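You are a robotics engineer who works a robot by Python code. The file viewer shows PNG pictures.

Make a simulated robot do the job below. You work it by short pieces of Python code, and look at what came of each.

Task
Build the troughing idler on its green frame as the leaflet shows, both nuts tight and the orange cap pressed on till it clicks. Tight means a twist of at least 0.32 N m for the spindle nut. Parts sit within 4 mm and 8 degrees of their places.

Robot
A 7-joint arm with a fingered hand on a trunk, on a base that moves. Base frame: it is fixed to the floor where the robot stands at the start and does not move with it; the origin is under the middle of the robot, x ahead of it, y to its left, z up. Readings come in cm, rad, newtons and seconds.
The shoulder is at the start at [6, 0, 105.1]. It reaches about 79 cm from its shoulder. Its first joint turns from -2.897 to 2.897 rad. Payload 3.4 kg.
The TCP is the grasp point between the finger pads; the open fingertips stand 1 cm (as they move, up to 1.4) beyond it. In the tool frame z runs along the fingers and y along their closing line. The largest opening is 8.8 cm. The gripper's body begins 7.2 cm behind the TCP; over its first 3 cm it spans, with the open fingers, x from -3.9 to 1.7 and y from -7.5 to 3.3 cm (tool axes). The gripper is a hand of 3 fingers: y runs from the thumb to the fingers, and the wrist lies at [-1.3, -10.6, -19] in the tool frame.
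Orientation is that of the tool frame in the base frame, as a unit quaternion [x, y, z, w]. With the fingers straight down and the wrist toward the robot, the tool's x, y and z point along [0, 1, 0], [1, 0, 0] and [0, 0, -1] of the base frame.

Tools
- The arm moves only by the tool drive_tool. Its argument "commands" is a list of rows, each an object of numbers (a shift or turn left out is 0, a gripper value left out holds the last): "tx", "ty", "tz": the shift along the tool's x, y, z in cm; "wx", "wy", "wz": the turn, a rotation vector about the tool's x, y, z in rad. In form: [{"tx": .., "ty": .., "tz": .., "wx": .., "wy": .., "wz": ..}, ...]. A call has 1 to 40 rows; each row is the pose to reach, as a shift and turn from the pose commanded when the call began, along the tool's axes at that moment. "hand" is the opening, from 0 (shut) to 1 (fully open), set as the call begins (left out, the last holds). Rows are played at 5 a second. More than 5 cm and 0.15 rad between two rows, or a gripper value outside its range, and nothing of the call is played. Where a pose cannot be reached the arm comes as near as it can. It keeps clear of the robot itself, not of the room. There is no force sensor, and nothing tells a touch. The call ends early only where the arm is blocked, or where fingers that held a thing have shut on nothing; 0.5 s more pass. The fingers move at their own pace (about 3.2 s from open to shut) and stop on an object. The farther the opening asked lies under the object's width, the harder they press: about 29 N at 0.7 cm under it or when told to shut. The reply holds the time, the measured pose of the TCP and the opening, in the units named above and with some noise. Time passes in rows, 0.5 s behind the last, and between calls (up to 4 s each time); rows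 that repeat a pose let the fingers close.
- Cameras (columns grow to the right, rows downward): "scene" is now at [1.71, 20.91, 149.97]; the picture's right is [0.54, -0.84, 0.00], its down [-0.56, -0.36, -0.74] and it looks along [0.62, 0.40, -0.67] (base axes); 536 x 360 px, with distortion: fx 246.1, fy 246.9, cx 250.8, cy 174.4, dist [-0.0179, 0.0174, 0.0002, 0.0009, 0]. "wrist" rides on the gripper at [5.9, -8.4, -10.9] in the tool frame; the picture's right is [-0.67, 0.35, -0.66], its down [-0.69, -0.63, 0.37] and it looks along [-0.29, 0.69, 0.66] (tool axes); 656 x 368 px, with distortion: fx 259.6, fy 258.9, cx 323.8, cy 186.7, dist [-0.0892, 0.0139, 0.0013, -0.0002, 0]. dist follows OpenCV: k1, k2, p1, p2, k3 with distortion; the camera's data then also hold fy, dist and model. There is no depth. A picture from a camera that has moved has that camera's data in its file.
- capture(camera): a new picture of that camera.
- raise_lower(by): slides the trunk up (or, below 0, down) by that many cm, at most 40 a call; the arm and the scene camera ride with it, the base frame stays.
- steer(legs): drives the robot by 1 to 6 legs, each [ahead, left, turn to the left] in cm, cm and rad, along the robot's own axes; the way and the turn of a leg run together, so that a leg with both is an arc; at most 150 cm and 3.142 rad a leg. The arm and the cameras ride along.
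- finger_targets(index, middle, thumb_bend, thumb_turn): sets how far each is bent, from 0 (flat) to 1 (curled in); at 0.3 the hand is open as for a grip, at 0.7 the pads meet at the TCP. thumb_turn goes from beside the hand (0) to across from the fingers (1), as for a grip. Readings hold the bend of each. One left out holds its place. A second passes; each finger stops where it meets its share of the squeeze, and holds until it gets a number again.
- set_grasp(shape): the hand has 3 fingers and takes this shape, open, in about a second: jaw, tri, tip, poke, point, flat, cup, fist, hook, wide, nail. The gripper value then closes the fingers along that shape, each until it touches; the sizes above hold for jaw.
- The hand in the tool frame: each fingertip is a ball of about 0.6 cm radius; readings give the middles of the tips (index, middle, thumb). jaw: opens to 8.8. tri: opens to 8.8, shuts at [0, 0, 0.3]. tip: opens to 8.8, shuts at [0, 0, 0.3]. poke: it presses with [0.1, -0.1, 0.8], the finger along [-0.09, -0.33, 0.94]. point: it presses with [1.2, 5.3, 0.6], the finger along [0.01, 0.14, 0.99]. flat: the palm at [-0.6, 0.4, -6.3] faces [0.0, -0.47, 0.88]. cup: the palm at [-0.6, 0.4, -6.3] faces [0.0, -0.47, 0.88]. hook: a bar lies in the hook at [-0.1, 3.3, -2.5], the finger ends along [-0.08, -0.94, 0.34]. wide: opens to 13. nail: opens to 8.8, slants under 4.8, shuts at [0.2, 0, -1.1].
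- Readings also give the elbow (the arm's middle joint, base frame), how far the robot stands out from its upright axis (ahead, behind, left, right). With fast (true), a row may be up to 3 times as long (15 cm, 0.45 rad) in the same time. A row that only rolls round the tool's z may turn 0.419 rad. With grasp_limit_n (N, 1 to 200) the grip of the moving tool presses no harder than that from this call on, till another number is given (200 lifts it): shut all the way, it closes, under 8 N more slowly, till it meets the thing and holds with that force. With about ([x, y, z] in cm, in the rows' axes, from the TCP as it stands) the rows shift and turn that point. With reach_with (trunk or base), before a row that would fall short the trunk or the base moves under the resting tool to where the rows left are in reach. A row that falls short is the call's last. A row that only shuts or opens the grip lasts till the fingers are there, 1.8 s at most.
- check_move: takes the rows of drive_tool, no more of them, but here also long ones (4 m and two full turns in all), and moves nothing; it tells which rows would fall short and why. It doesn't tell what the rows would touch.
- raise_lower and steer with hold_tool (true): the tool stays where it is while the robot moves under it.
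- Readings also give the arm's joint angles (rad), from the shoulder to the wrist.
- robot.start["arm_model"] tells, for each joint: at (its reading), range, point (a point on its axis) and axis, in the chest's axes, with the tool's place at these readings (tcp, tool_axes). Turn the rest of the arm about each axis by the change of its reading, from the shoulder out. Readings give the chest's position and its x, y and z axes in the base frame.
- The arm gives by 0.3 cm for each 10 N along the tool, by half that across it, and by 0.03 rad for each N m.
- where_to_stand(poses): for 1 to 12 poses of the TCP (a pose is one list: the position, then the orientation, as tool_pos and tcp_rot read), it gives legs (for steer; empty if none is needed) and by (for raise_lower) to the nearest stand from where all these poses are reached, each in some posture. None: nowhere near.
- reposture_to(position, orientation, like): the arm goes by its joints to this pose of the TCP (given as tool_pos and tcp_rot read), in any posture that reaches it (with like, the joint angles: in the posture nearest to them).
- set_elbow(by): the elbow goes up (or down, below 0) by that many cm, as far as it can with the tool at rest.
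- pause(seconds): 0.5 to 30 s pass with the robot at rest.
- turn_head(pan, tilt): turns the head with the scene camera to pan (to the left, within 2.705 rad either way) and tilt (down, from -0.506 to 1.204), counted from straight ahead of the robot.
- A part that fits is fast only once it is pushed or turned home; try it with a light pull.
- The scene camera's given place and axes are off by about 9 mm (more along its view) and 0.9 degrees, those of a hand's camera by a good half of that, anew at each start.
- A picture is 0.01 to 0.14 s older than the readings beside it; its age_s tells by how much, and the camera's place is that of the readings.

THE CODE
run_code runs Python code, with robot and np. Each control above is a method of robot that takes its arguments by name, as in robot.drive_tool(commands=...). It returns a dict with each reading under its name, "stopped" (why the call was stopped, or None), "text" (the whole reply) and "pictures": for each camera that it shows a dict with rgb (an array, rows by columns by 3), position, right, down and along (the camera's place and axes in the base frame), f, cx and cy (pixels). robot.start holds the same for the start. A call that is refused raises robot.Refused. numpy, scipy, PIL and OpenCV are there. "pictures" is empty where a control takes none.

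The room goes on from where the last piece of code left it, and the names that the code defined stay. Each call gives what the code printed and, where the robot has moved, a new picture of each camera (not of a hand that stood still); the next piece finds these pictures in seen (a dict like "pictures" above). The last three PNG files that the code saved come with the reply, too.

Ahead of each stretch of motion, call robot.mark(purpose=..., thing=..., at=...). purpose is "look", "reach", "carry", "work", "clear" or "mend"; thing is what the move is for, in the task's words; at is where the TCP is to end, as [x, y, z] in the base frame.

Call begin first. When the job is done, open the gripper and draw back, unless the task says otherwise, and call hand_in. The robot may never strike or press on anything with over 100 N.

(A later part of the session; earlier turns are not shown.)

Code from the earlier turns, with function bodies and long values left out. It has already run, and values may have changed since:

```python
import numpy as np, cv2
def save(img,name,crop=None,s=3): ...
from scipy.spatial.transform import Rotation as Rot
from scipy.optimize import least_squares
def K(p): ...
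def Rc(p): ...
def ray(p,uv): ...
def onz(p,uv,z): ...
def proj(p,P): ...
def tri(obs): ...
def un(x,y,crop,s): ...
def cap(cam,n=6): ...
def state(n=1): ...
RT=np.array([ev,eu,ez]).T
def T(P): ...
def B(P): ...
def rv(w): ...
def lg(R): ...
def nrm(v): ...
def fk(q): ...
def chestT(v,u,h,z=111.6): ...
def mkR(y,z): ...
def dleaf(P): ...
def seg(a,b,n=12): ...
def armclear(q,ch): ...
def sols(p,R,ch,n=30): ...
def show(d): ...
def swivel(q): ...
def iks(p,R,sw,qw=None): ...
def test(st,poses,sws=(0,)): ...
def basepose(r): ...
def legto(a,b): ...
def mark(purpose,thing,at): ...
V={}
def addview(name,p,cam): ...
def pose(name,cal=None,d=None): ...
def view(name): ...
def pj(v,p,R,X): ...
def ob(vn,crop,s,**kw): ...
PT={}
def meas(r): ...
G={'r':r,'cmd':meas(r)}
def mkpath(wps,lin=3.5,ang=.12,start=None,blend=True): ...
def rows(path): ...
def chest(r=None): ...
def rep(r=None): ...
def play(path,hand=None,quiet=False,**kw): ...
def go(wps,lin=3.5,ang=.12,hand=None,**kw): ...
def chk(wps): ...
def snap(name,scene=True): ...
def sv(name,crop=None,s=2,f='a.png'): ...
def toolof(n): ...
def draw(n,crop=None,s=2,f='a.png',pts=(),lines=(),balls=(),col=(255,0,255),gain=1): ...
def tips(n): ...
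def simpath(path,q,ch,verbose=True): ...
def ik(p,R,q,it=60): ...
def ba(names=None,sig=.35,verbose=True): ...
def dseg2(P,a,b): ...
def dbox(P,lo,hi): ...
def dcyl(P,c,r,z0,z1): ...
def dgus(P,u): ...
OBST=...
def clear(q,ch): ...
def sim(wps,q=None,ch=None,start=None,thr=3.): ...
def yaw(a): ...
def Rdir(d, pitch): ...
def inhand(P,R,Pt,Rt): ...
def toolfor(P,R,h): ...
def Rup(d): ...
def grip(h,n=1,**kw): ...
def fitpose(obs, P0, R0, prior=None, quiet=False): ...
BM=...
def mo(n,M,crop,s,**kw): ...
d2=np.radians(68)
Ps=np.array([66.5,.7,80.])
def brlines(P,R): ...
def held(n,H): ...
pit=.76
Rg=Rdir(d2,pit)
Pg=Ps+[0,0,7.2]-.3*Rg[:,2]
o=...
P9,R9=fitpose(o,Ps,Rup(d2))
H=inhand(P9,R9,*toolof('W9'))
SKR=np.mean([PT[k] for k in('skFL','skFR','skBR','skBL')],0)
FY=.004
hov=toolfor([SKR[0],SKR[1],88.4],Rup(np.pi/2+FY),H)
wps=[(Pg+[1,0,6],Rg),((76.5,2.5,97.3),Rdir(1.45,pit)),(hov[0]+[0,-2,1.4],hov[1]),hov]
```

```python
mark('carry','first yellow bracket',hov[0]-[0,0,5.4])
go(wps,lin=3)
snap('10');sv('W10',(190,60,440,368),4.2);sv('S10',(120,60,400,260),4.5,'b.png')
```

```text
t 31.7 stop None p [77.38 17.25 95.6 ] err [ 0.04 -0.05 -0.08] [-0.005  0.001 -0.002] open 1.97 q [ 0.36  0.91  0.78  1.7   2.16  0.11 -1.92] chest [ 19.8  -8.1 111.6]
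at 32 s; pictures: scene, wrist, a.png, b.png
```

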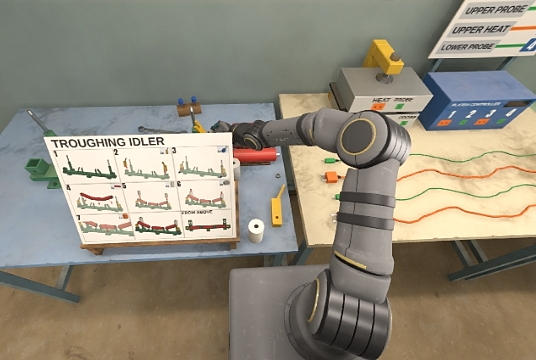

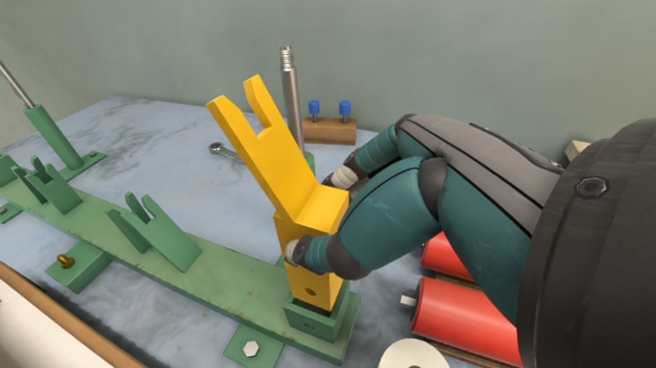

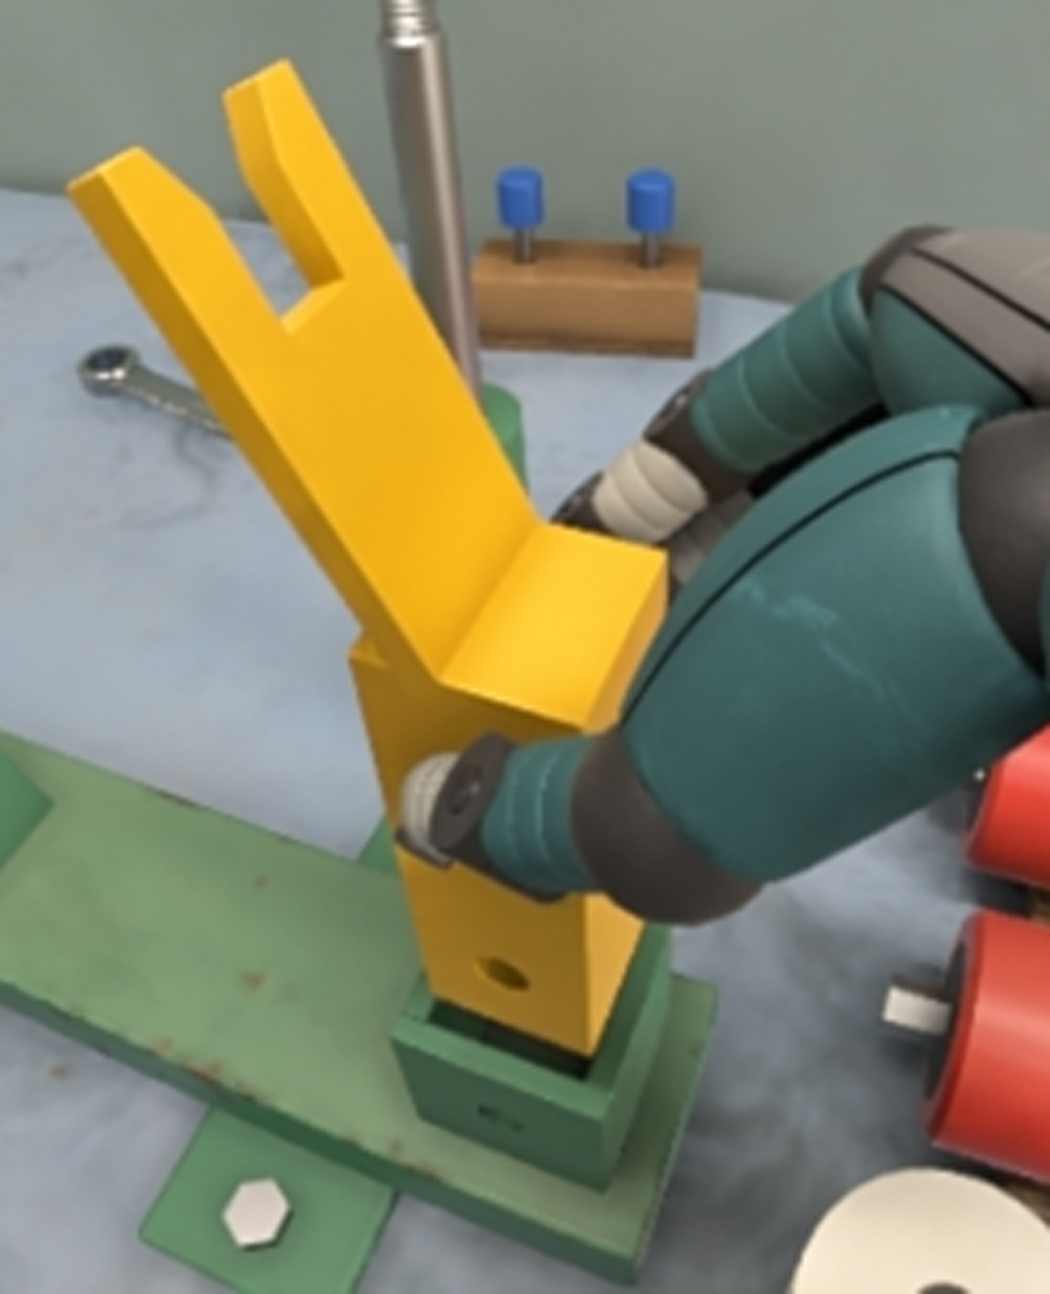

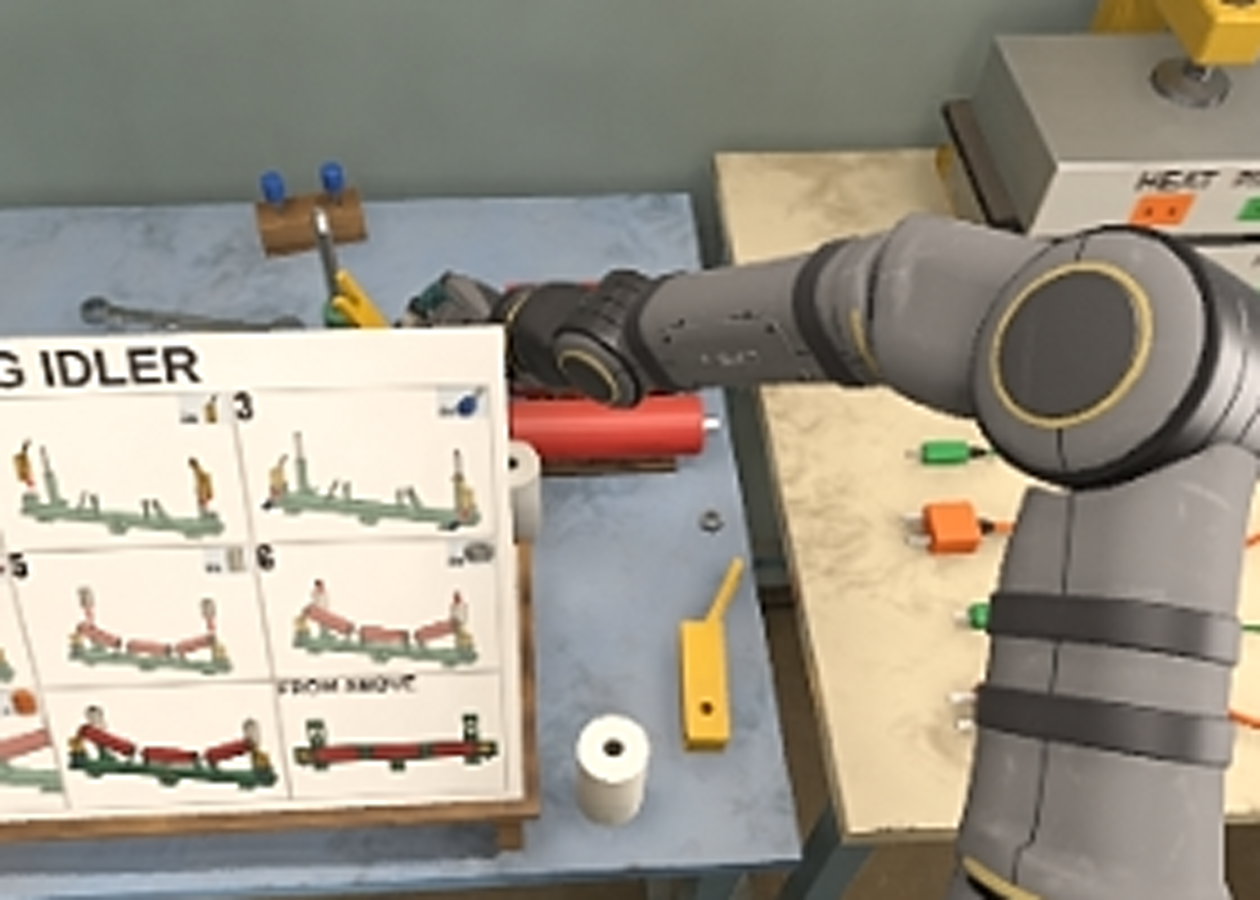

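```python
ob('W10',(190,60),4.2,skFL=(426,1020),skFR=(585,1079),skFLo=(391,1033),skFRo=(603,1112),skFRb=(605,1192),skH=(501,1117),boltF=(257,1212),ftFL=(138,1234),p1=(521,198),p2=(651,201),bmFR=(636,1265))
ba(verbose=False);print(V['W10']['d'])
o=mo('W10',BM,(190,60),4.2,ti_m=(67,188),to_m=(101,168),to_p=(287,59),ro_m=(440,682),ro_p=(544,521),tb_m=(585,728),tb_p=(668,550),ta_m=(349,655),fa_m=(432,995),fb_m=(593,1056),h_m=(501,973))
P10,R10=fitpose(o,*held('W10',H));H=inhand(P10,R10,*toolof('W10'))
SKR=np.mean([PT[k] for k in('skFL','skFR','skBR','skBL')],0);print(SKR,(PT['skFL']+PT['skFR'])/2+[1.56,0,0],lg(R10@Rup(np.pi/2).T))
sv('W10',(0,120,230,310),6,'a.png');sv('W10',(255,35,365,150),9,'b.png');sv('W10',(380,220,530,368),7,'c.png')
```

```text
scene [-0.174  0.136  0.62  -0.001  0.017 -0.011] wrist [ 0.425  0.61   0.114 -0.011 -0.     0.005] sd [0.03  0.034 0.064 0.001 0.001 0.001]
{'S0': 0.25, 'S2': 0.24, 'W0': 0.23, 'W10': 0.14, 'W2': 0.25, 'W3': 0.18, 'W4': 0.13, 'W6': 0.15, 'W9': 0.19, 'tips': 0.62}
bad []
[ 0.023  0.045 -0.087  0.001  0.     0.   ]
res [ 0.2  0.  -0.3 -0.1 -0.5  0.1  1.6  0.3  0.7  0.4 -0.2 -0.8  0.   0.5 -0.2 -0.4 -0.2 -0.3 -0.4  0.   0.2  0.2] sd [0.014 0.016 0.01  0.002 0.002 0.004] 
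 P [77.247 17.054 88.053] rot [ 0.01   0.009 -0.006]
[77.293 17.258 87.208] [77.31  17.242 87.227] [ 0.01   0.008 -0.003]
at 32 s; pictures: a.png, b.png, c.png
```

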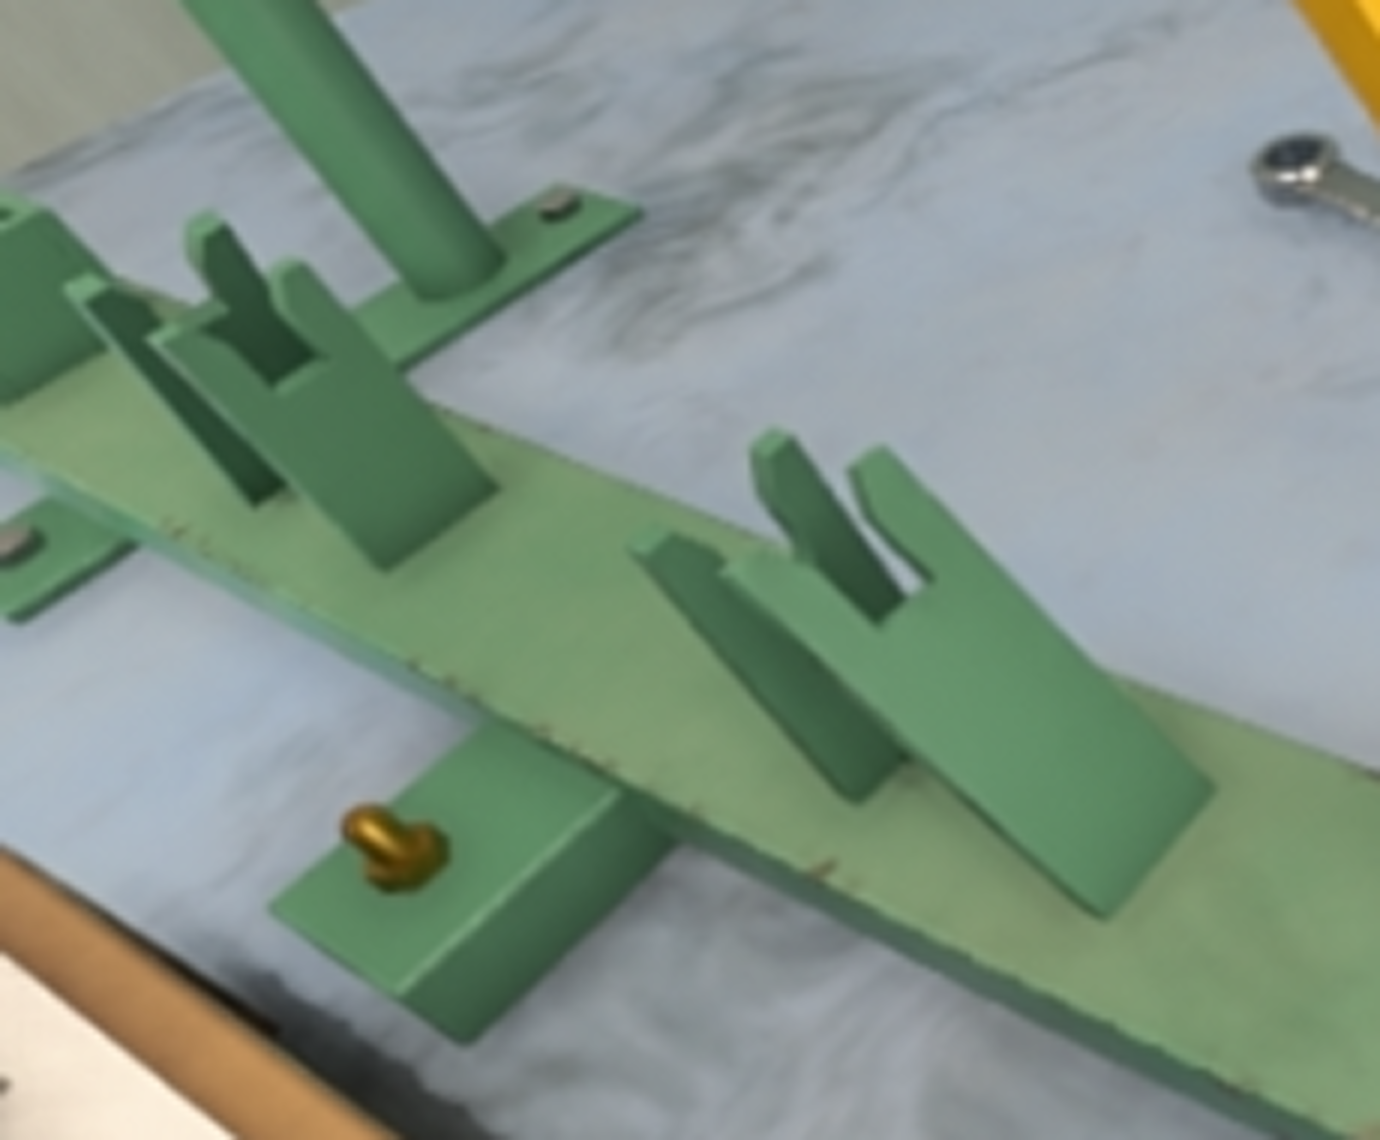

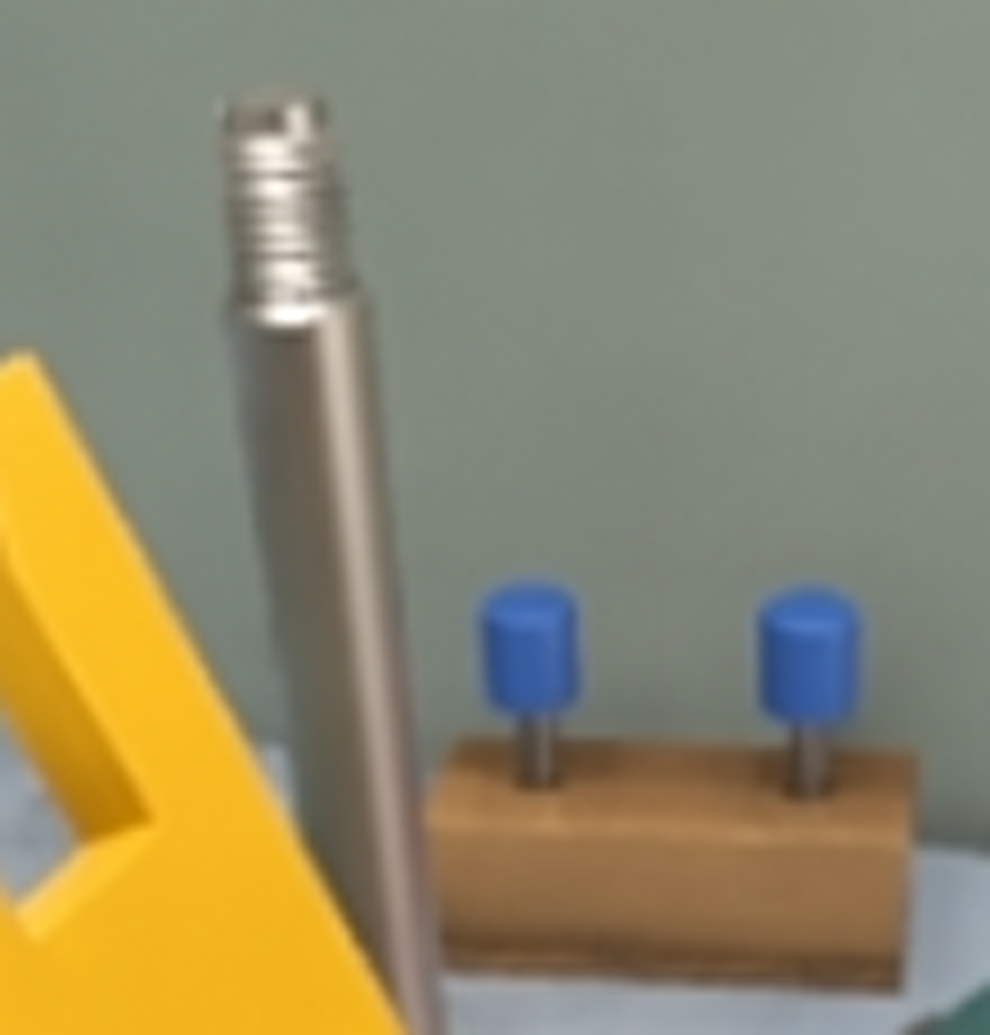

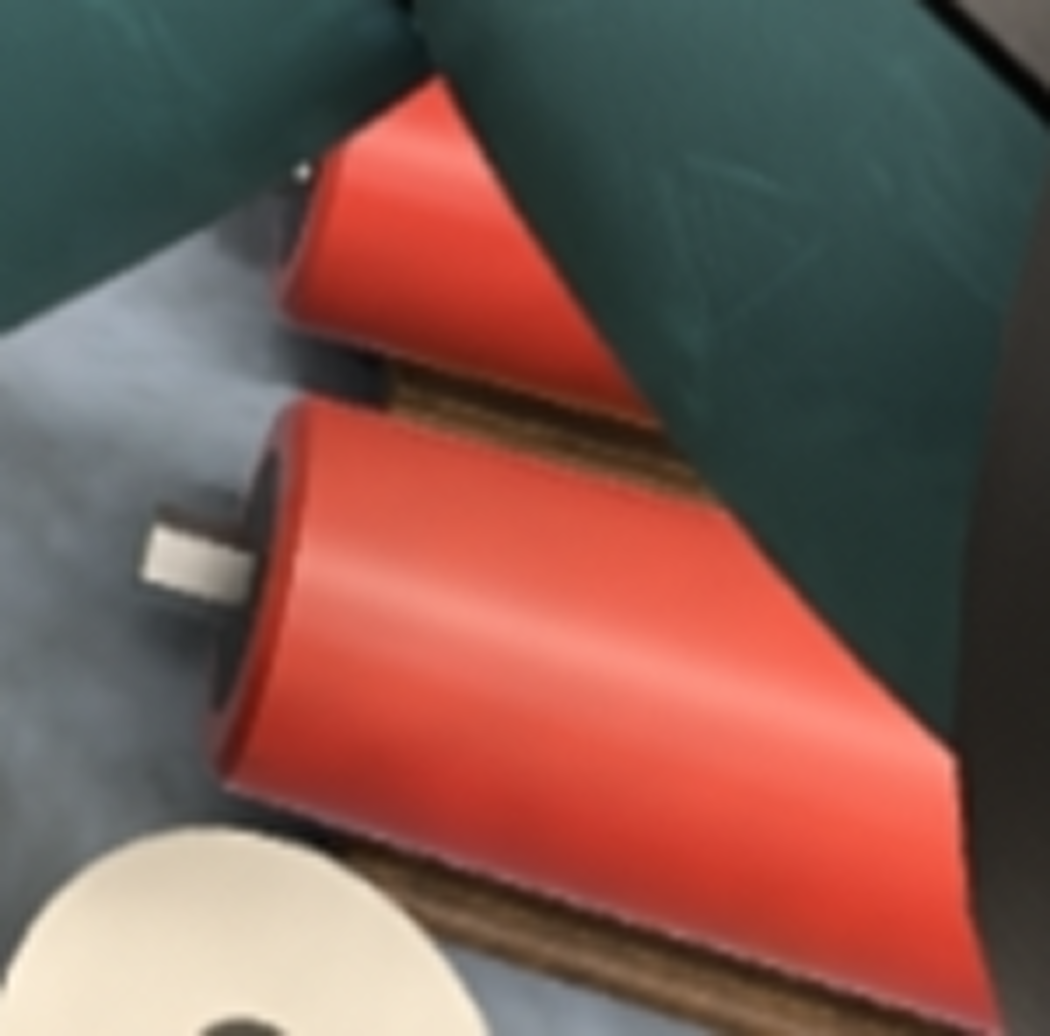

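```python
def rel(Pc,Rc_,Pt,Rt,cmd=None):
    p,R=cmd or G['cmd'];D=Rt@Rc_.T;return np.array(Pt,float)+D@(p-Pc),D@R
c0=G['cmd'];Rt=Rup(np.pi/2+FY);f=lambda z:rel(P10,R10,[77.3,17.25,z],Rt,c0)
go([f(87.5),f(86.0)],lin=.55)
snap('11',False);draw('W11',(190,60,440,368),4.2,lines=brlines(*held('W11',H)),pts=[PT[k] for k in('skFL','skFR','skH','boltF')])
```

```text
t 33.2 stop None p [77.45 17.61 93.53] err [ 0.13  0.04 -0.09] [-0.001  0.004 -0.002] open 1.9 q [ 0.3   0.94  0.71  1.68  2.24  0.15 -2.01] chest [ 19.8  -8.1 111.6]
at 33 s; pictures: scene, wrist, a.png
```

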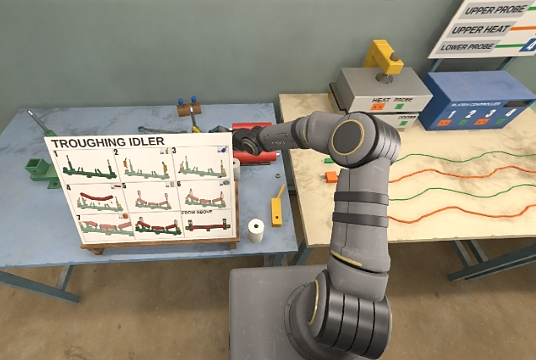

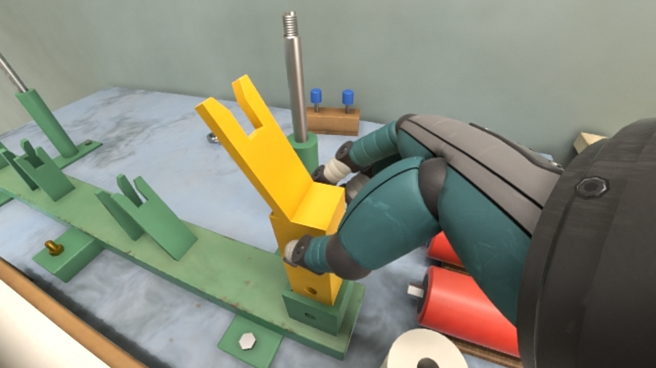

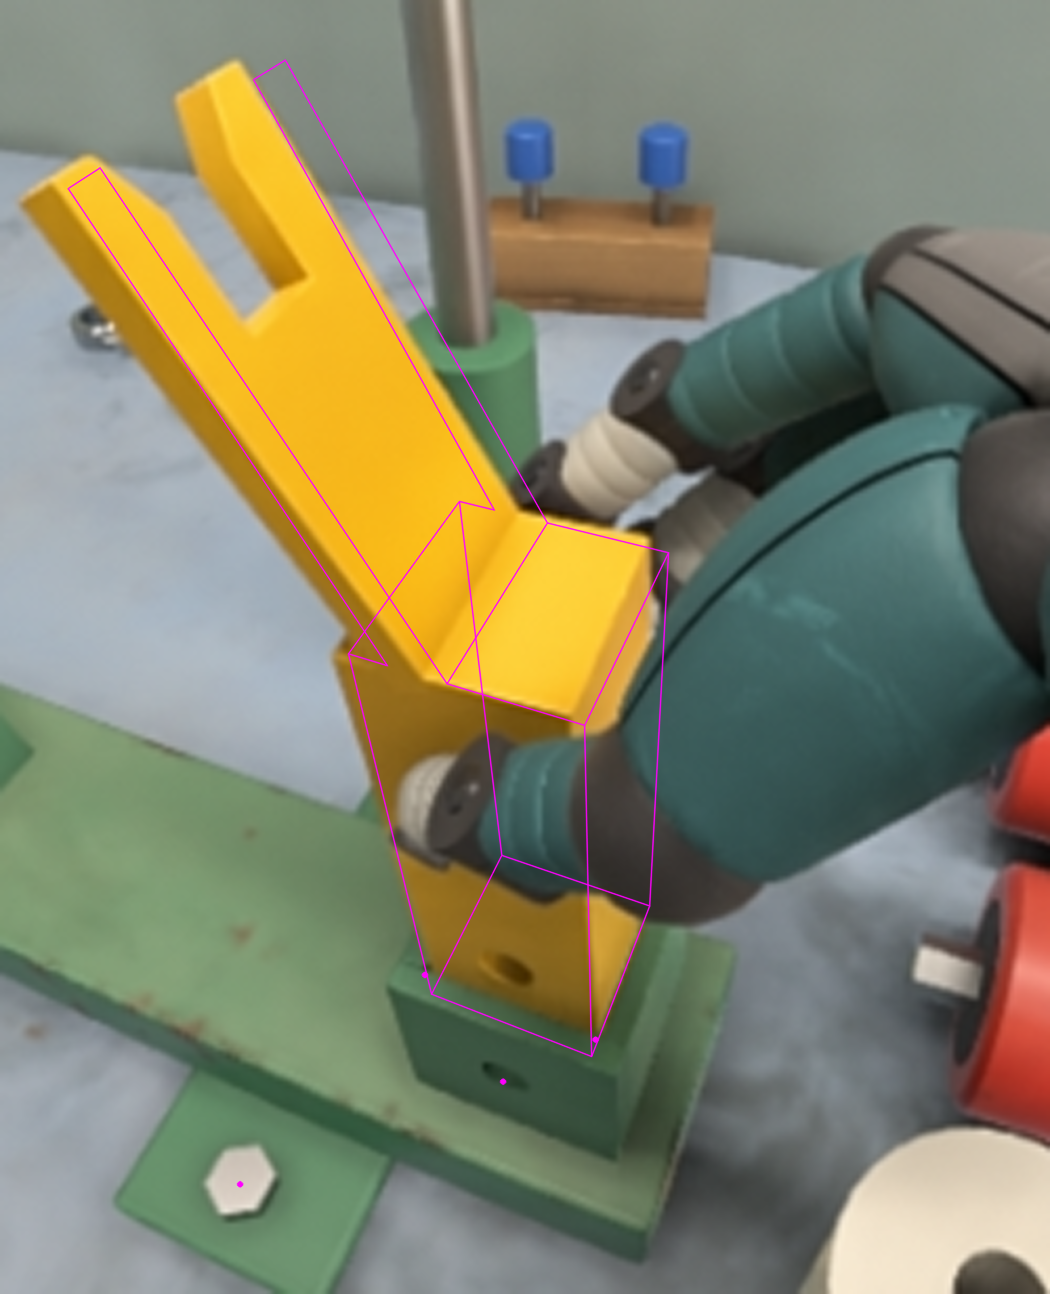

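```python
def loc(n,crop,s,**kw):
    # refine this view's own pose from known points
    X=np.array([PT[k] for k in kw]);U=np.array([un(*xy,crop,s) for xy in kw.values()])
    f=lambda d:np.r_[(pj(V[n],*pose(n,None,d),X)-U).ravel()/.4,d/[.12,.12,.12,.002,.002,.002]]
    r=least_squares(f,np.zeros(6),loss='soft_l1',f_scale=2);V[n]['d']=r.x;print('loc',r.x,np.round(r.fun[:-6]*.4,1))
loc('W11',(190,60),4.2,boltF=(240,1181),skH=(505,1077),skFLo=(386,985),skFRo=(617,1072),skFRb=(617,1162),ftFL=(114,1202),p1=(529,150),p2=(663,155))
o=mo('W11',BM,(190,60),4.2,ti_m=(19,201),to_m=(53,180),to_p=(236,60),ro_m=(424,678),ro_p=(519,511),tb_m=(571,717),tb_p=(649,536),ta_m=(332,655),h_m=(506,969))
P11,R11=fitpose(o,*held('W11',H));print(lg(R11@Rt.T),G['r']['fingertips'],G['r']['bend'])
print([R11.T@(t[0]-P11) for t in tips('W11')],[R10.T@(t[0]-P10) for t in tips('W10')])
```

```text
loc [-0.045  0.081  0.034 -0.     0.     0.   ] [ 0.3 -0.  -0.   0.1  0.4  0.1 -0.1 -0.2 -0.7 -0.2 -0.1  0.4  0.3  0.   0.1 -0.2]
res [ 0.3 -0.  -0.5 -0.4 -0.3  0.2  1.6  0.4  1.4  0.6 -0.2 -0.7 -0.4  0.3 -0.3 -0.  -0.3 -0.4] sd [0.024 0.029 0.01  0.003 0.002 0.005] 
 P [77.331 17.297 86.163] rot [-0.025 -0.02   0.041]
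[-0.027 -0.014  0.04 ] [[0.84, 1.6, 0.3], [-1.02, 1.67, 0.27], [-0.05, -1.96, 0.17]] [0.61, 0.6, 0.6, 1.0]
[array([0.797, 7.65 , 1.795]), array([-0.482,  6.298,  1.841]), array([ 0.136,  7.111, -1.777])] [array([0.624, 7.292, 1.74 ]), array([-0.256,  6.45 ,  1.857]), array([ 0.222,  7.019, -1.827])]
at 33 s; pictures: none, as the robot has not moved
```

```python
H=inhand(P11,R11,*toolof('W11'))
c0=G['cmd'];f=lambda z:rel(P11,R11,[77.3,17.26,z],yaw(.015)@Rt,c0)
go([f(85.6),f(82.95)],lin=.7,grasp_limit_n=16)
snap('12',False);draw('W12',(190,60,440,368),4.2,lines=brlines(np.array([77.3,17.26,83.05]),Rt),pts=[PT[k] for k in('skFL','skFR','skH','boltF')])
```

```text
t 34.8 stop None p [77.49 17.48 90.48] err [0.09 0.15 0.06] [ 0.001  0.002 -0.005] open 2.02 q [ 0.23  0.99  0.61  1.66  2.3   0.25 -2.02] chest [ 19.8  -8.1 111.6]
at 35 s; pictures: scene, wrist, a.png
```

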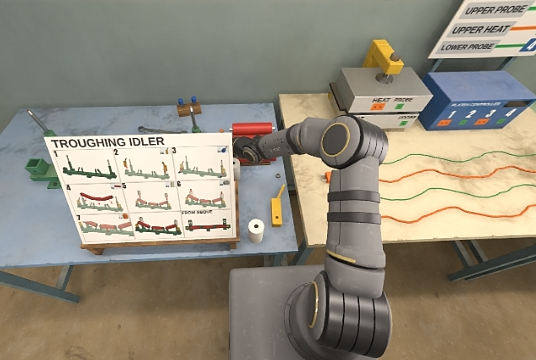

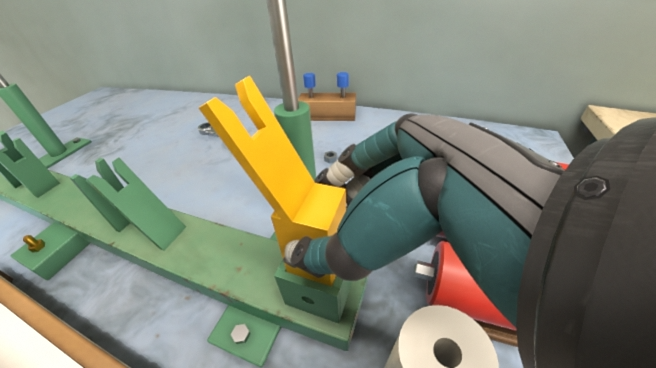

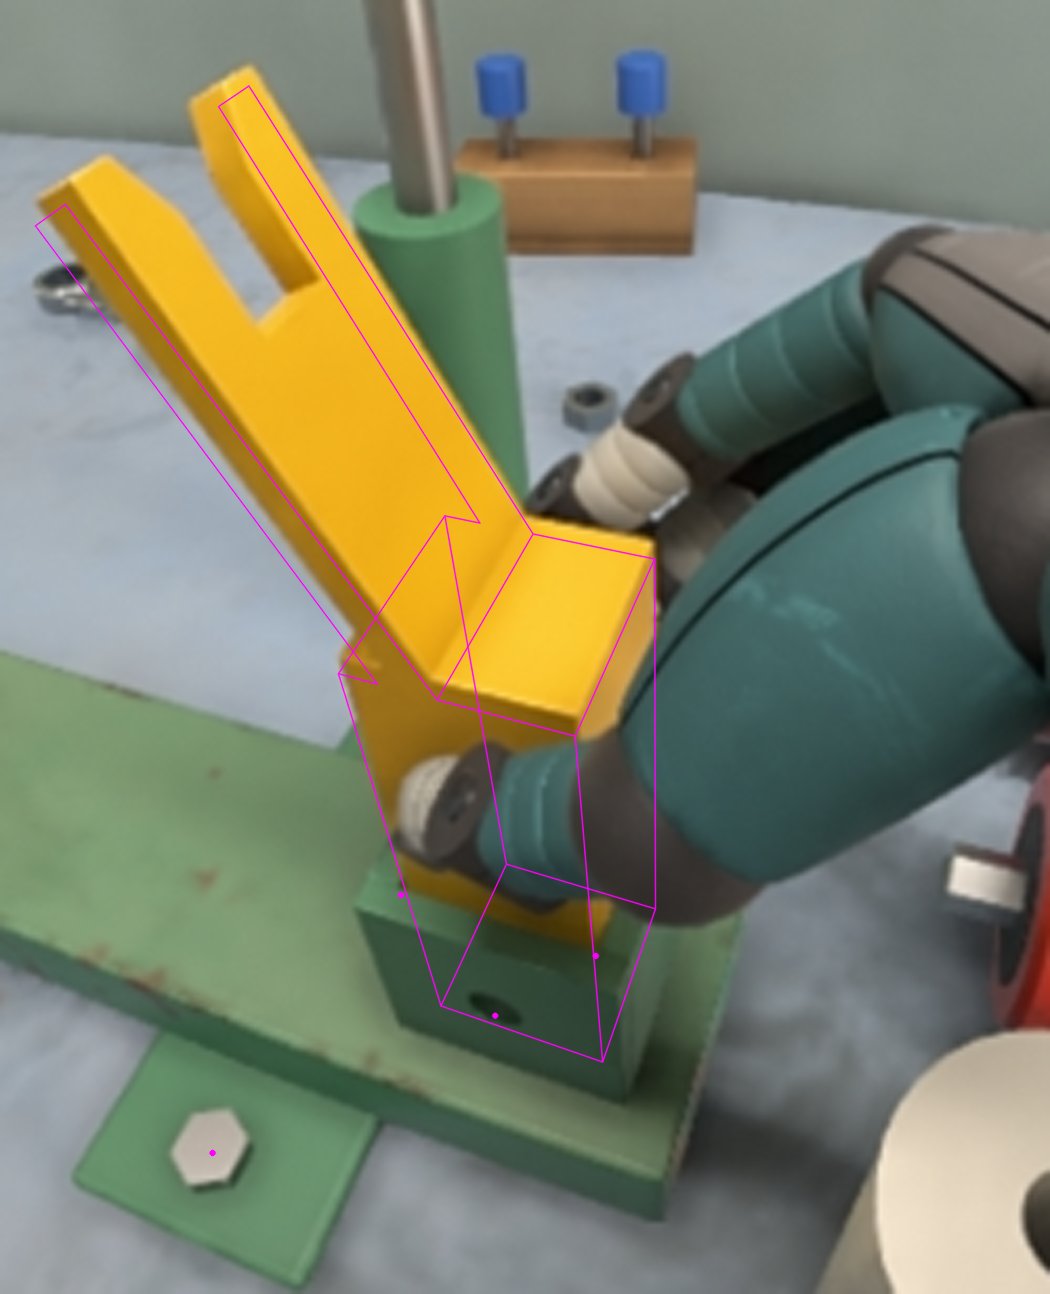

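```python
OBST['brR']=lambda P:np.minimum(dbox(P,(75.3,15.3,83),(79.3,19.3,87.2)),np.minimum(dbox(P,(75.8,15.8,83),(78.8,18.8,92.2)),np.hypot(np.maximum(0,np.abs(P[:,0]-77.3)-1.5),np.maximum(0,dseg2(P[:,1:],(17.8,92.1),(20.5,97.8))-.3))))
RB2=yaw(-.049)@np.array([[0,-1,0],[1,0,0],[0,0,1]],float).T;PB2=np.array([55.6,-3.98,81.5])-2.15*RB2[:,1]
ph=np.radians(35)
Rp2=yaw(-.049)@mkR([0,1,0],[-np.sin(ph),0,-np.cos(ph)]);Pp2=PB2+7.2*RB2[:,1]-.3*Rp2[:,2]+[0,0,.08]
H2=inhand(PB2,RB2,Pp2,Rp2)
p0,R0=G['cmd']
wps=[(p0+[0,-4.5,3.5],R0),((73,2,95),Rdir(2.1,.85)),(Pp2-4.5*Rp2[:,2],Rp2)]
q=sim(wps+[(Pp2,Rp2),(Pp2+[0,0,12],Rp2)])
SKL=np.array([77.05,77.2,87.2])
fin=toolfor([SKL[0],SKL[1],83.05],Rup(-np.pi/2+FY),H2)
for st_ in [(18,72,0),(25,72,0)]: test(st_,[('hov',fin[0]+[0,0,5.5],fin[1]),('fin',*fin)],(0,-.5))
```

```text
0 [77.4 12.8 93.9] [ 0.52  0.98  0.84  1.75  2.03  0.13 -1.92] sw 0.67 dq 0.08  {'brR': (-0.3, 'ttip')}
1 [73  2 95] [ 1.    1.87  1.74  1.57  1.93 -1.05 -3.03] sw 1.90 dq 0.27  {'brR': (3.0, 'ftip')}
2 [63.4 -4.4 85.5] [ 0.94  2.09  1.87  1.91  1.74 -1.74 -3.03] sw 2.16 dq 0.17 FAIL 0.657 {}
3 [60.8 -4.2 81.8] [ 1.03  2.09  1.68  2.02  1.65 -1.61 -3.03] sw 2.09 dq 0.06 FAIL 0.669 {'w1': (0.5, 'ttip'), 'riser': (1.3, 'ftip')}
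4 [60.8 -4.2 93.8] [ 0.81  2.09  2.18  1.81  1.92 -2.   -3.03] sw 2.34 dq 0.07 FAIL 0.660 {'riser': (2.0, 'ftip'), 'w1': (1.5, 'ttip'), 'board': (2.8, 'pip')}
stand (18, 72, 0)
   hov D 38.4 sw 0.0 [ 0.14  0.6  -0.    1.93 -1.3  -0.8  -0.49]  {'up': 34.9, 'fore': 12.4, 'hand': 12.4, 'cam': 14.6, 'elbow': [41.4, 69.5, 131.2]}
   hov D 38.4 sw -0.5 [-0.51  0.77 -0.76  1.93 -1.07 -1.15 -0.32]  {'up': 38.2, 'fore': 12.4, 'hand': 12.4, 'cam': 14.5, 'elbow': [42.6, 79.6, 128.6]}
   fin D 39.4 sw 0.0 [ 0.14  0.76 -0.    1.88 -1.19 -0.84 -0.65]  {'up': 30.9, 'fore': 12.3, 'hand': 12.3, 'cam': 14.6, 'elbow': [44.4, 69.1, 128.1]}
   fin D 39.4 sw -0.5 [-0.41  0.9  -0.64  1.88 -0.97 -1.17 -0.45]  {'up': 35.2, 'fore': 12.3, 'hand': 12.3, 'cam': 14.6, 'elbow': [45.2, 79.0, 125.6]}
stand (25, 72, 0)
   hov D 31.6 sw 0.0 [ 0.17  0.43 -0.    2.23 -1.21 -0.86 -0.67]  {'up': 33.5, 'fore': 12.4, 'hand': 12.4, 'cam': 14.6, 'elbow': [44.9, 69.5, 133.9]}
   hov D 31.6 sw -0.5 [-0.67  0.66 -0.9   2.23 -1.03 -1.23 -0.46]  {'up': 33.5, 'fore': 12.4, 'hand': 12.4, 'cam': 14.6, 'elbow': [46.5, 80.8, 131.0]}
   fin D 32.7 sw 0.0 [ 0.17  0.63 -0.    2.18 -1.1  -0.92 -0.84]  {'up': 29.4, 'fore': 12.3, 'hand': 12.3, 'cam': 14.6, 'elbow': [48.9, 68.8, 130.7]}
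   fin D 32.7 sw -0.5 [-0.51  0.8  -0.7   2.18 -0.92 -1.26 -0.6 ]  {'up': 33.4, 'fore': 12.3, 'hand': 12.3, 'cam': 14.6, 'elbow': [50.0, 80.0, 127.9]}
at 35 s; pictures: none, as the robot has not moved
```

```python
ph=np.radians(18)
Rp2=yaw(-.049)@mkR([0,-1,0],[-np.sin(ph),0,-np.cos(ph)]);Pp2=PB2+7.2*RB2[:,1]-.3*Rp2[:,2]+[0,0,.08]
H2=inhand(PB2,RB2,Pp2,Rp2)
wps=[(p0+[0,-4.5,3.5],R0),((73,1,96),mkR([1,-.15,0],[0,.3,-1])),(Pp2-5.5*Rp2[:,2],Rp2)]
q=sim(wps+[(Pp2,Rp2),(Pp2+[-1,-3,10],Rp2)],thr=4)
fin=toolfor([SKL[0],SKL[1],83.05],Rup(-np.pi/2+FY),H2)
test((19.7,-8.2,0),[('pick',Pp2,Rp2),('hov',Pp2-5.5*Rp2[:,2],Rp2)],(0,.5,1))
for st_ in [(18,72,0),(22,74,0)]: test(st_,[('hov',fin[0]+[0,0,5.5],fin[1]),('fin',*fin)],(0,-.5))
```

```text
0 [77.4 12.8 93.9] [ 0.52  0.98  0.84  1.75  2.03  0.13 -1.92] sw 0.67 dq 0.08  {'brR': (-0.3, 'ttip')}
1 [73  1 96] [ 0.48  0.47  0.67  2.    2.11 -0.18 -1.9 ] sw 0.29 dq 0.07  {'brR': (3.1, 'ftip'), 'board': (3.2, 'cam')}
2 [62.4 -4.3 87.1] [-0.09  0.84  0.3   1.62  2.43 -1.37 -0.88] sw 0.23 dq 0.09  {'board': (-0.8, 'wrist')}
3 [60.7 -4.2 81.9] [-0.12  0.95  0.28  1.65  2.4  -1.26 -0.79] sw 0.23 dq 0.03  {'board': (1.3, 'fore'), 'table': (0.9, 'ftip'), 'w2': (2.3, 'cam'), 'riser': (3.4, 'cam')}
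4 [59.7 -7.2 91.9] [-0.01  0.62  0.32  1.82  2.45 -1.36 -0.93] sw 0.18 dq 0.05  {'board': (1.6, 'fore'), 'table': (1.7, 'ftip'), 'w2': (3.0, 'cam')}
stand (19.7, -8.2, 0)
   pick D 44.1 sw 0.0 [-0.34  0.93 -0.    1.64 -0.52  1.17  2.22]  {'up': 24.6, 'fore': 2.9, 'hand': 2.9, 'cam': 5.5, 'elbow': [47.3, -0.5, 124.5]}
   pick D 44.1 sw 0.5 [ 0.11  1.04  0.57  1.64  2.17 -1.4  -0.67]  {'up': 26.5, 'fore': 2.9, 'hand': 2.9, 'cam': 5.5, 'elbow': [49.7, -9.0, 122.4]}
   pick D 44.1 sw 1.0 [ 0.41  1.32  1.    1.64  1.79 -1.71 -0.54]  {'up': 29.2, 'fore': 2.9, 'hand': 2.9, 'cam': 5.5, 'elbow': [50.5, -15.8, 116.4]}
   hov D 44.6 sw 0.0 [-0.33  0.82 -0.    1.61 -0.51  1.28  2.14]  {'up': 27.1, 'fore': 3.0, 'hand': 3.0, 'cam': 6.6, 'elbow': [46.0, -1.3, 126.9]}
   hov D 44.6 sw 0.5 [ 0.15  0.94  0.63  1.61  2.21 -1.5  -0.75]  {'up': 28.7, 'fore': 3.0, 'hand': 3.0, 'cam': 6.6, 'elbow': [48.5, -9.6, 124.7]}
   hov D 44.6 sw 1.0 [ 0.43  1.23  1.08  1.61  1.84 -1.8  -0.61]  {'up': 30.4, 'fore': 3.0, 'hand': 3.0, 'cam': 6.6, 'elbow': [49.8, -16.1, 118.7]}
stand (18, 72, 0)
   hov D 39.2 sw 0.0 [-0.43  0.81 -0.    1.89  1.24 -1.15  0.95]  {'up': 37.9, 'fore': 32.5, 'hand': 25.0, 'cam': 31.4, 'elbow': [43.3, 80.8, 127.1]}
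   hov D 39.2 sw -0.5 [-0.97  0.94 -0.61  1.89  1.53 -0.78  1.03]  {'up': 38.4, 'fore': 33.5, 'hand': 25.0, 'cam': 31.4, 'elbow': [38.5, 89.6, 124.7]}
   fin D 41.1 sw 0.0 [-0.43  0.99 -0.    1.8   1.21 -1.18  1.04]  {'up': 36.1, 'fore': 32.0, 'hand': 25.0, 'cam': 31.4, 'elbow': [45.6, 81.9, 123.0]}
   fin D 41.1 sw -0.5 [-0.9   1.1  -0.51  1.8   1.51 -0.83  1.13]  {'up': 38.4, 'fore': 33.5, 'hand': 25.0, 'cam': 31.4, 'elbow': [40.7, 90.2, 120.8]}
stand (22, 74, 0)
   hov D 34.9 sw 0.0 [-0.43  0.73 -0.    2.09  1.19 -1.18  1.06]  {'up': 36.6, 'fore': 32.8, 'hand': 25.0, 'cam': 31.4, 'elbow': [46.1, 82.2, 128.8]}
   hov D 34.9 sw -0.5 [-1.04  0.88 -0.63  2.09  1.44 -0.8   1.18]  {'up': 36.6, 'fore': 33.5, 'hand': 25.0, 'cam': 31.4, 'elbow': [40.8, 91.7, 126.2]}
   fin D 37.1 sw 0.0 [-0.43  0.93 -0.    1.99  1.16 -1.22  1.17]  {'up': 35.8, 'fore': 32.5, 'hand': 25.0, 'cam': 31.4, 'elbow': [48.9, 83.5, 124.5]}
   fin D 37.1 sw -0.5 [-0.95  1.04 -0.52  1.99  1.41 -0.86  1.29]  {'up': 36.6, 'fore': 33.5, 'hand': 25.0, 'cam': 31.4, 'elbow': [43.5, 92.5, 122.1]}
at 35 s; pictures: none, as the robot has not moved
```

```python
def fkT(q,ch=None):
    ch=ch or chest();x,R,_,_=fk(q);return ch[1]@x+ch[0],ch[1]@R
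def ikT(p,R,sw,qw=None,ch=None):
    ch=ch or chest();Ro=Rot.from_matrix(ch[1]).as_matrix();return iks(Ro.T@(np.array(p,float)-ch[0]),Ro.T@R,sw,None if qw is None else np.array(qw,float))
def chest(r=None):
    r=r or G['r'];return T(r['chest position']),Rot.from_matrix(RT.T@np.array(r['chest axes']).T).as_matrix()
def jpath(q0,q1,n=5,ch=None): return [fkT(q0+(q1-q0)*t,ch) for t in np.linspace(0,1,n+1)[1:]]
ph=np.radians(32)
Rp2=yaw(-.049)@mkR([0,1,0],[-np.sin(ph),0,-np.cos(ph)]);Pp2=PB2+7.2*RB2[:,1]-.3*Rp2[:,2]+[0,0,.08]
H2=inhand(PB2,RB2,Pp2,Rp2)
w1=(p0+[0,-4.8,2.8],R0);qa=sim([w1]);hv=(Pp2+[1,0,5],Rp2)
qb=ikT(*hv,.2,[.5,1.2,-1.8]);print(qb)
wps=[w1]+jpath(qa,qb,4)[:-1]+[hv]
sim(wps+[(Pp2,Rp2)],thr=4)
```

```text
0 [77.4 12.5 93.2] [ 0.52  0.99  0.82  1.75  2.02  0.15 -1.92] sw 0.67 dq 0.08  {'brR': (-0.3, 'ttip')}
[ 0.318  1.01   0.232  1.41   0.416  1.336 -1.691]
0 [77.4 12.5 93.2] [ 0.52  0.99  0.82  1.75  2.02  0.15 -1.92] sw 0.67 dq 0.08  {'brR': (-0.3, 'ttip')}
1 [78.3 11.4 93.7] [ 0.61  1.12  0.88  1.67  1.44  0.29 -1.85] sw 0.79 dq 0.11  {'brR': (2.6, 'ftip')}
2 [74.8  9.8 92.1] [ 0.53  1.07  0.69  1.58  1.05  0.65 -1.74] sw 0.60 dq 0.07  {'w2': (2.3, 'ttip'), 'brR': (3.5, 'ftip')}
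3 [68.5  5.1 88.9] [ 0.45  1.04  0.5   1.5   0.7   0.99 -1.69] sw 0.44 dq 0.05  {'w2': (1.4, 'ftip'), 'riser': (1.8, 'ftip')}
4 [61.8 -4.2 86.8] [ 0.37  1.02  0.31  1.41  0.35  1.32 -1.65] sw 0.27 dq 0.05  {'riser': (1.8, 'ftip'), 'w2': (2.9, 'ftip')}
5 [60.8 -4.2 81.8] [ 0.37  1.14  0.29  1.39  0.34  1.24 -1.7 ] sw 0.28 dq 0.03  {'table': (0.9, 'ftip')}
at 35 s; pictures: none, as the robot has not moved
```

```python
jp=jpath(qa,qb,4)
wps=[w1,((78,9.5,95),jp[0][1]),((74.5,4.5,95.5),jp[1][1]),((68,-1.5,92.5),jp[2][1]),hv]
q=sim(wps+[(Pp2,Rp2)],thr=4)
if q[5]>1:
    mark('clear','first yellow bracket',w1[0])
    grip(.58)
    mark('reach','second yellow bracket',Pp2)
    go(wps,lin=3,ang=.11)
    snap('13');draw('W13',None,2.2,lines=brlines(PB2,RB2)+brlines(np.array([77.3,17.26,83.05]),Rt))
```

```text
0 [77.4 12.5 93.2] [ 0.52  0.99  0.82  1.75  2.02  0.15 -1.92] sw 0.67 dq 0.08  {'brR': (-0.3, 'ttip')}
1 [78.   9.5 95. ] [ 0.68  1.08  0.9   1.7   1.32  0.31 -1.73] sw 0.78 dq 0.19  {'brR': (2.7, 'ftip')}
2 [74.5  4.5 95.5] [ 0.66  0.97  0.7   1.61  0.94  0.76 -1.63] sw 0.57 dq 0.07  {}
3 [68.  -1.5 92.5] [ 0.63  0.97  0.55  1.5   0.59  1.13 -1.65] sw 0.45 dq 0.05  {}
4 [61.8 -4.2 86.8] [ 0.43  1.04  0.4   1.41  0.28  1.31 -1.61] sw 0.35 dq 0.04  {}
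5 [60.8 -4.2 81.8] [ 0.42  1.15  0.37  1.39  0.26  1.23 -1.66] sw 0.36 dq 0.03  {'table': (0.9, 'ftip')}
t 36.2 stop None p [77.51 17.45 90.37] err [ 0.11  0.12 -0.05] [ 0.001  0.002 -0.005] open 5.14 q [ 0.23  1.    0.61  1.66  2.3   0.26 -2.02] chest [ 19.8  -8.1 111.6]
t 40.8 stop None p [61.97 -4.25 86.78] err [ 0.16 -0.01 -0.05] [ 0.002 -0.002 -0.007] open 5.18 q [ 0.35  1.02  0.28  1.4   0.38  1.33 -1.66] chest [ 19.7  -8.2 111.6]
at 41 s; pictures: scene, wrist, a.png
```

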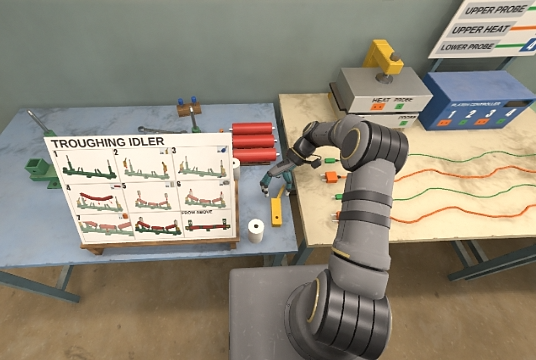

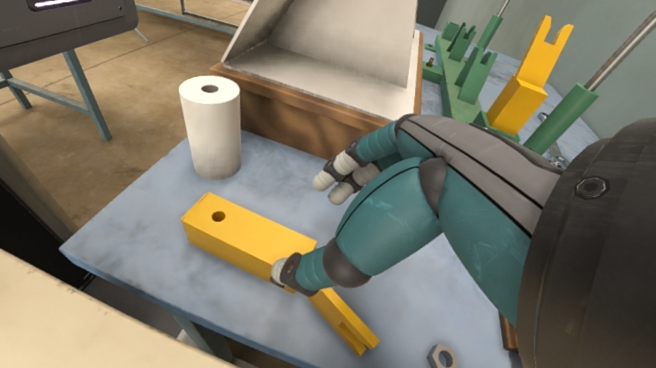

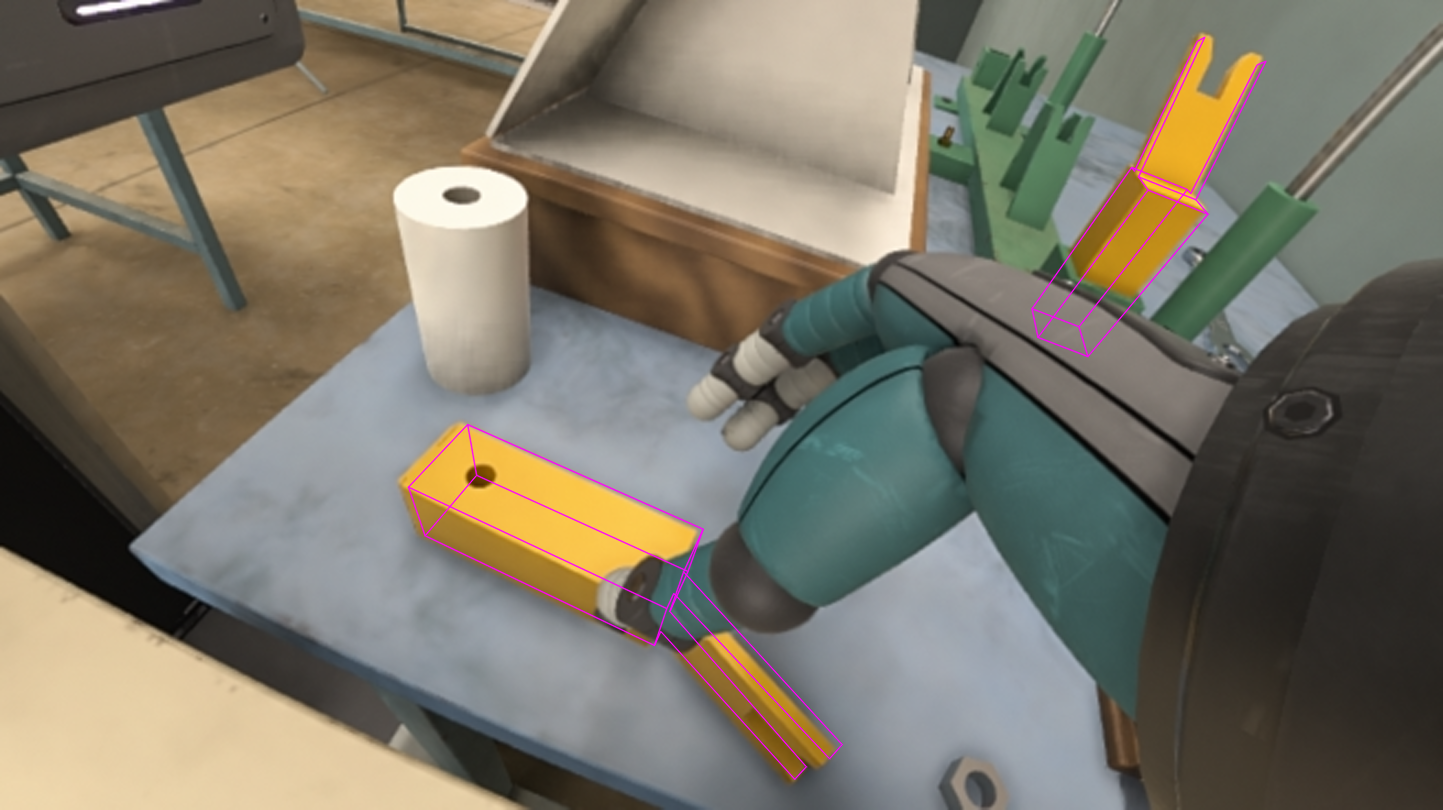

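```python
go([(Pp2+[0,0,2.5],Rp2),(Pp2,Rp2)],lin=1.6)
grip(0,2,grasp_limit_n=15)
print(G['r']['fingertips'])
snap('14',False);draw('W14',(150,120,480,368),4,lines=brlines(PB2,RB2))
w=view('W13')
for q in [(302,55),(150,105),(0,155),(295,5)]:
    o,d=ray(w,un(*q,(0,0),2.2));print([np.round(o+d*(x-o[0])/d[0]-[19.7,-8.2,0],1) for x in (37.7,39.7)])
s=view('S2')
for z in (94,95,96.3): print(z,[np.round(onz(s,un(*q,(0,0),2.5),z)-[19.7,-8.2,0],1) for q in [(572,673),(882,657)]])
s=view('S1')
for z in (87.4,88.4,89.7): print(z,[np.round(B(onz(s,un(*q,(0,0),2.5),z)),1) for q in [(520,497),(795,424),(915,712),(680,792),(880,742),(770,780)]])
```

```text
t 42.3 stop None p [60.92 -4.22 81.8 ] err [ 0.11  0.01 -0.03] [0.003 0.    0.001] open 5.18 q [ 0.35  1.14  0.27  1.38  0.36  1.25 -1.71] chest [ 19.7  -8.2 111.6]
t 44.1 stop None p [60.91 -4.22 81.76] err [ 0.1   0.01 -0.07] [0.003 0.    0.001] open 2.6 q [ 0.35  1.14  0.27  1.38  0.36  1.25 -1.71] chest [ 19.7  -8.2 111.6]
[[0.53, 1.82, 0.33], [-0.91, 1.71, 0.29], [-0.08, -1.89, 0.19]]
[array([18. , 17.3, 88.6]), array([20. , 15.5, 89.4])]
[array([18. ,  9.9, 88.5]), array([20. ,  8.7, 89.3])]
[array([18. ,  4.9, 88.4]), array([20. ,  4.1, 89.2])]
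[array([18. , 17.5, 90.7]), array([20. , 15.7, 91.3])]
94 [array([17.8, 18.8, 94. ]), array([ 17.9, -11.1,  94. ])]
95 [array([17.6, 18.7, 95. ]), array([ 17.6, -10.6,  95. ])]
96.3 [array([17.2, 18.7, 96.3]), array([ 17.3, -10. ,  96.3])]
87.4 [array([18.2, 18.4, 87.4]), array([ 17.6, -10.5,  87.4]), array([-10.7, -10.2,  87.4]), array([-10.4,  11.5,  87.4]), array([-11.9,  -6.2,  87.4]), array([-11.8,   4. ,  87.4])]
88.4 [array([17.8, 18.3, 88.4]), array([ 17.3, -10.1,  88.4]), array([-10.5,  -9.7,  88.4]), array([-10.2,  11.6,  88.4]), array([-11.7,  -5.8,  88.4]), array([-11.6,   4.2,  88.4])]
89.7 [array([17.4, 18.2, 89.7]), array([16.9, -9.5, 89.7]), array([-10.3,  -9.2,  89.7]), array([-10. ,  11.6,  89.7]), array([-11.4,  -5.4,  89.7]), array([-11.3,   4.4,  89.7])]
at 44 s; pictures: scene, wrist, a.png
```

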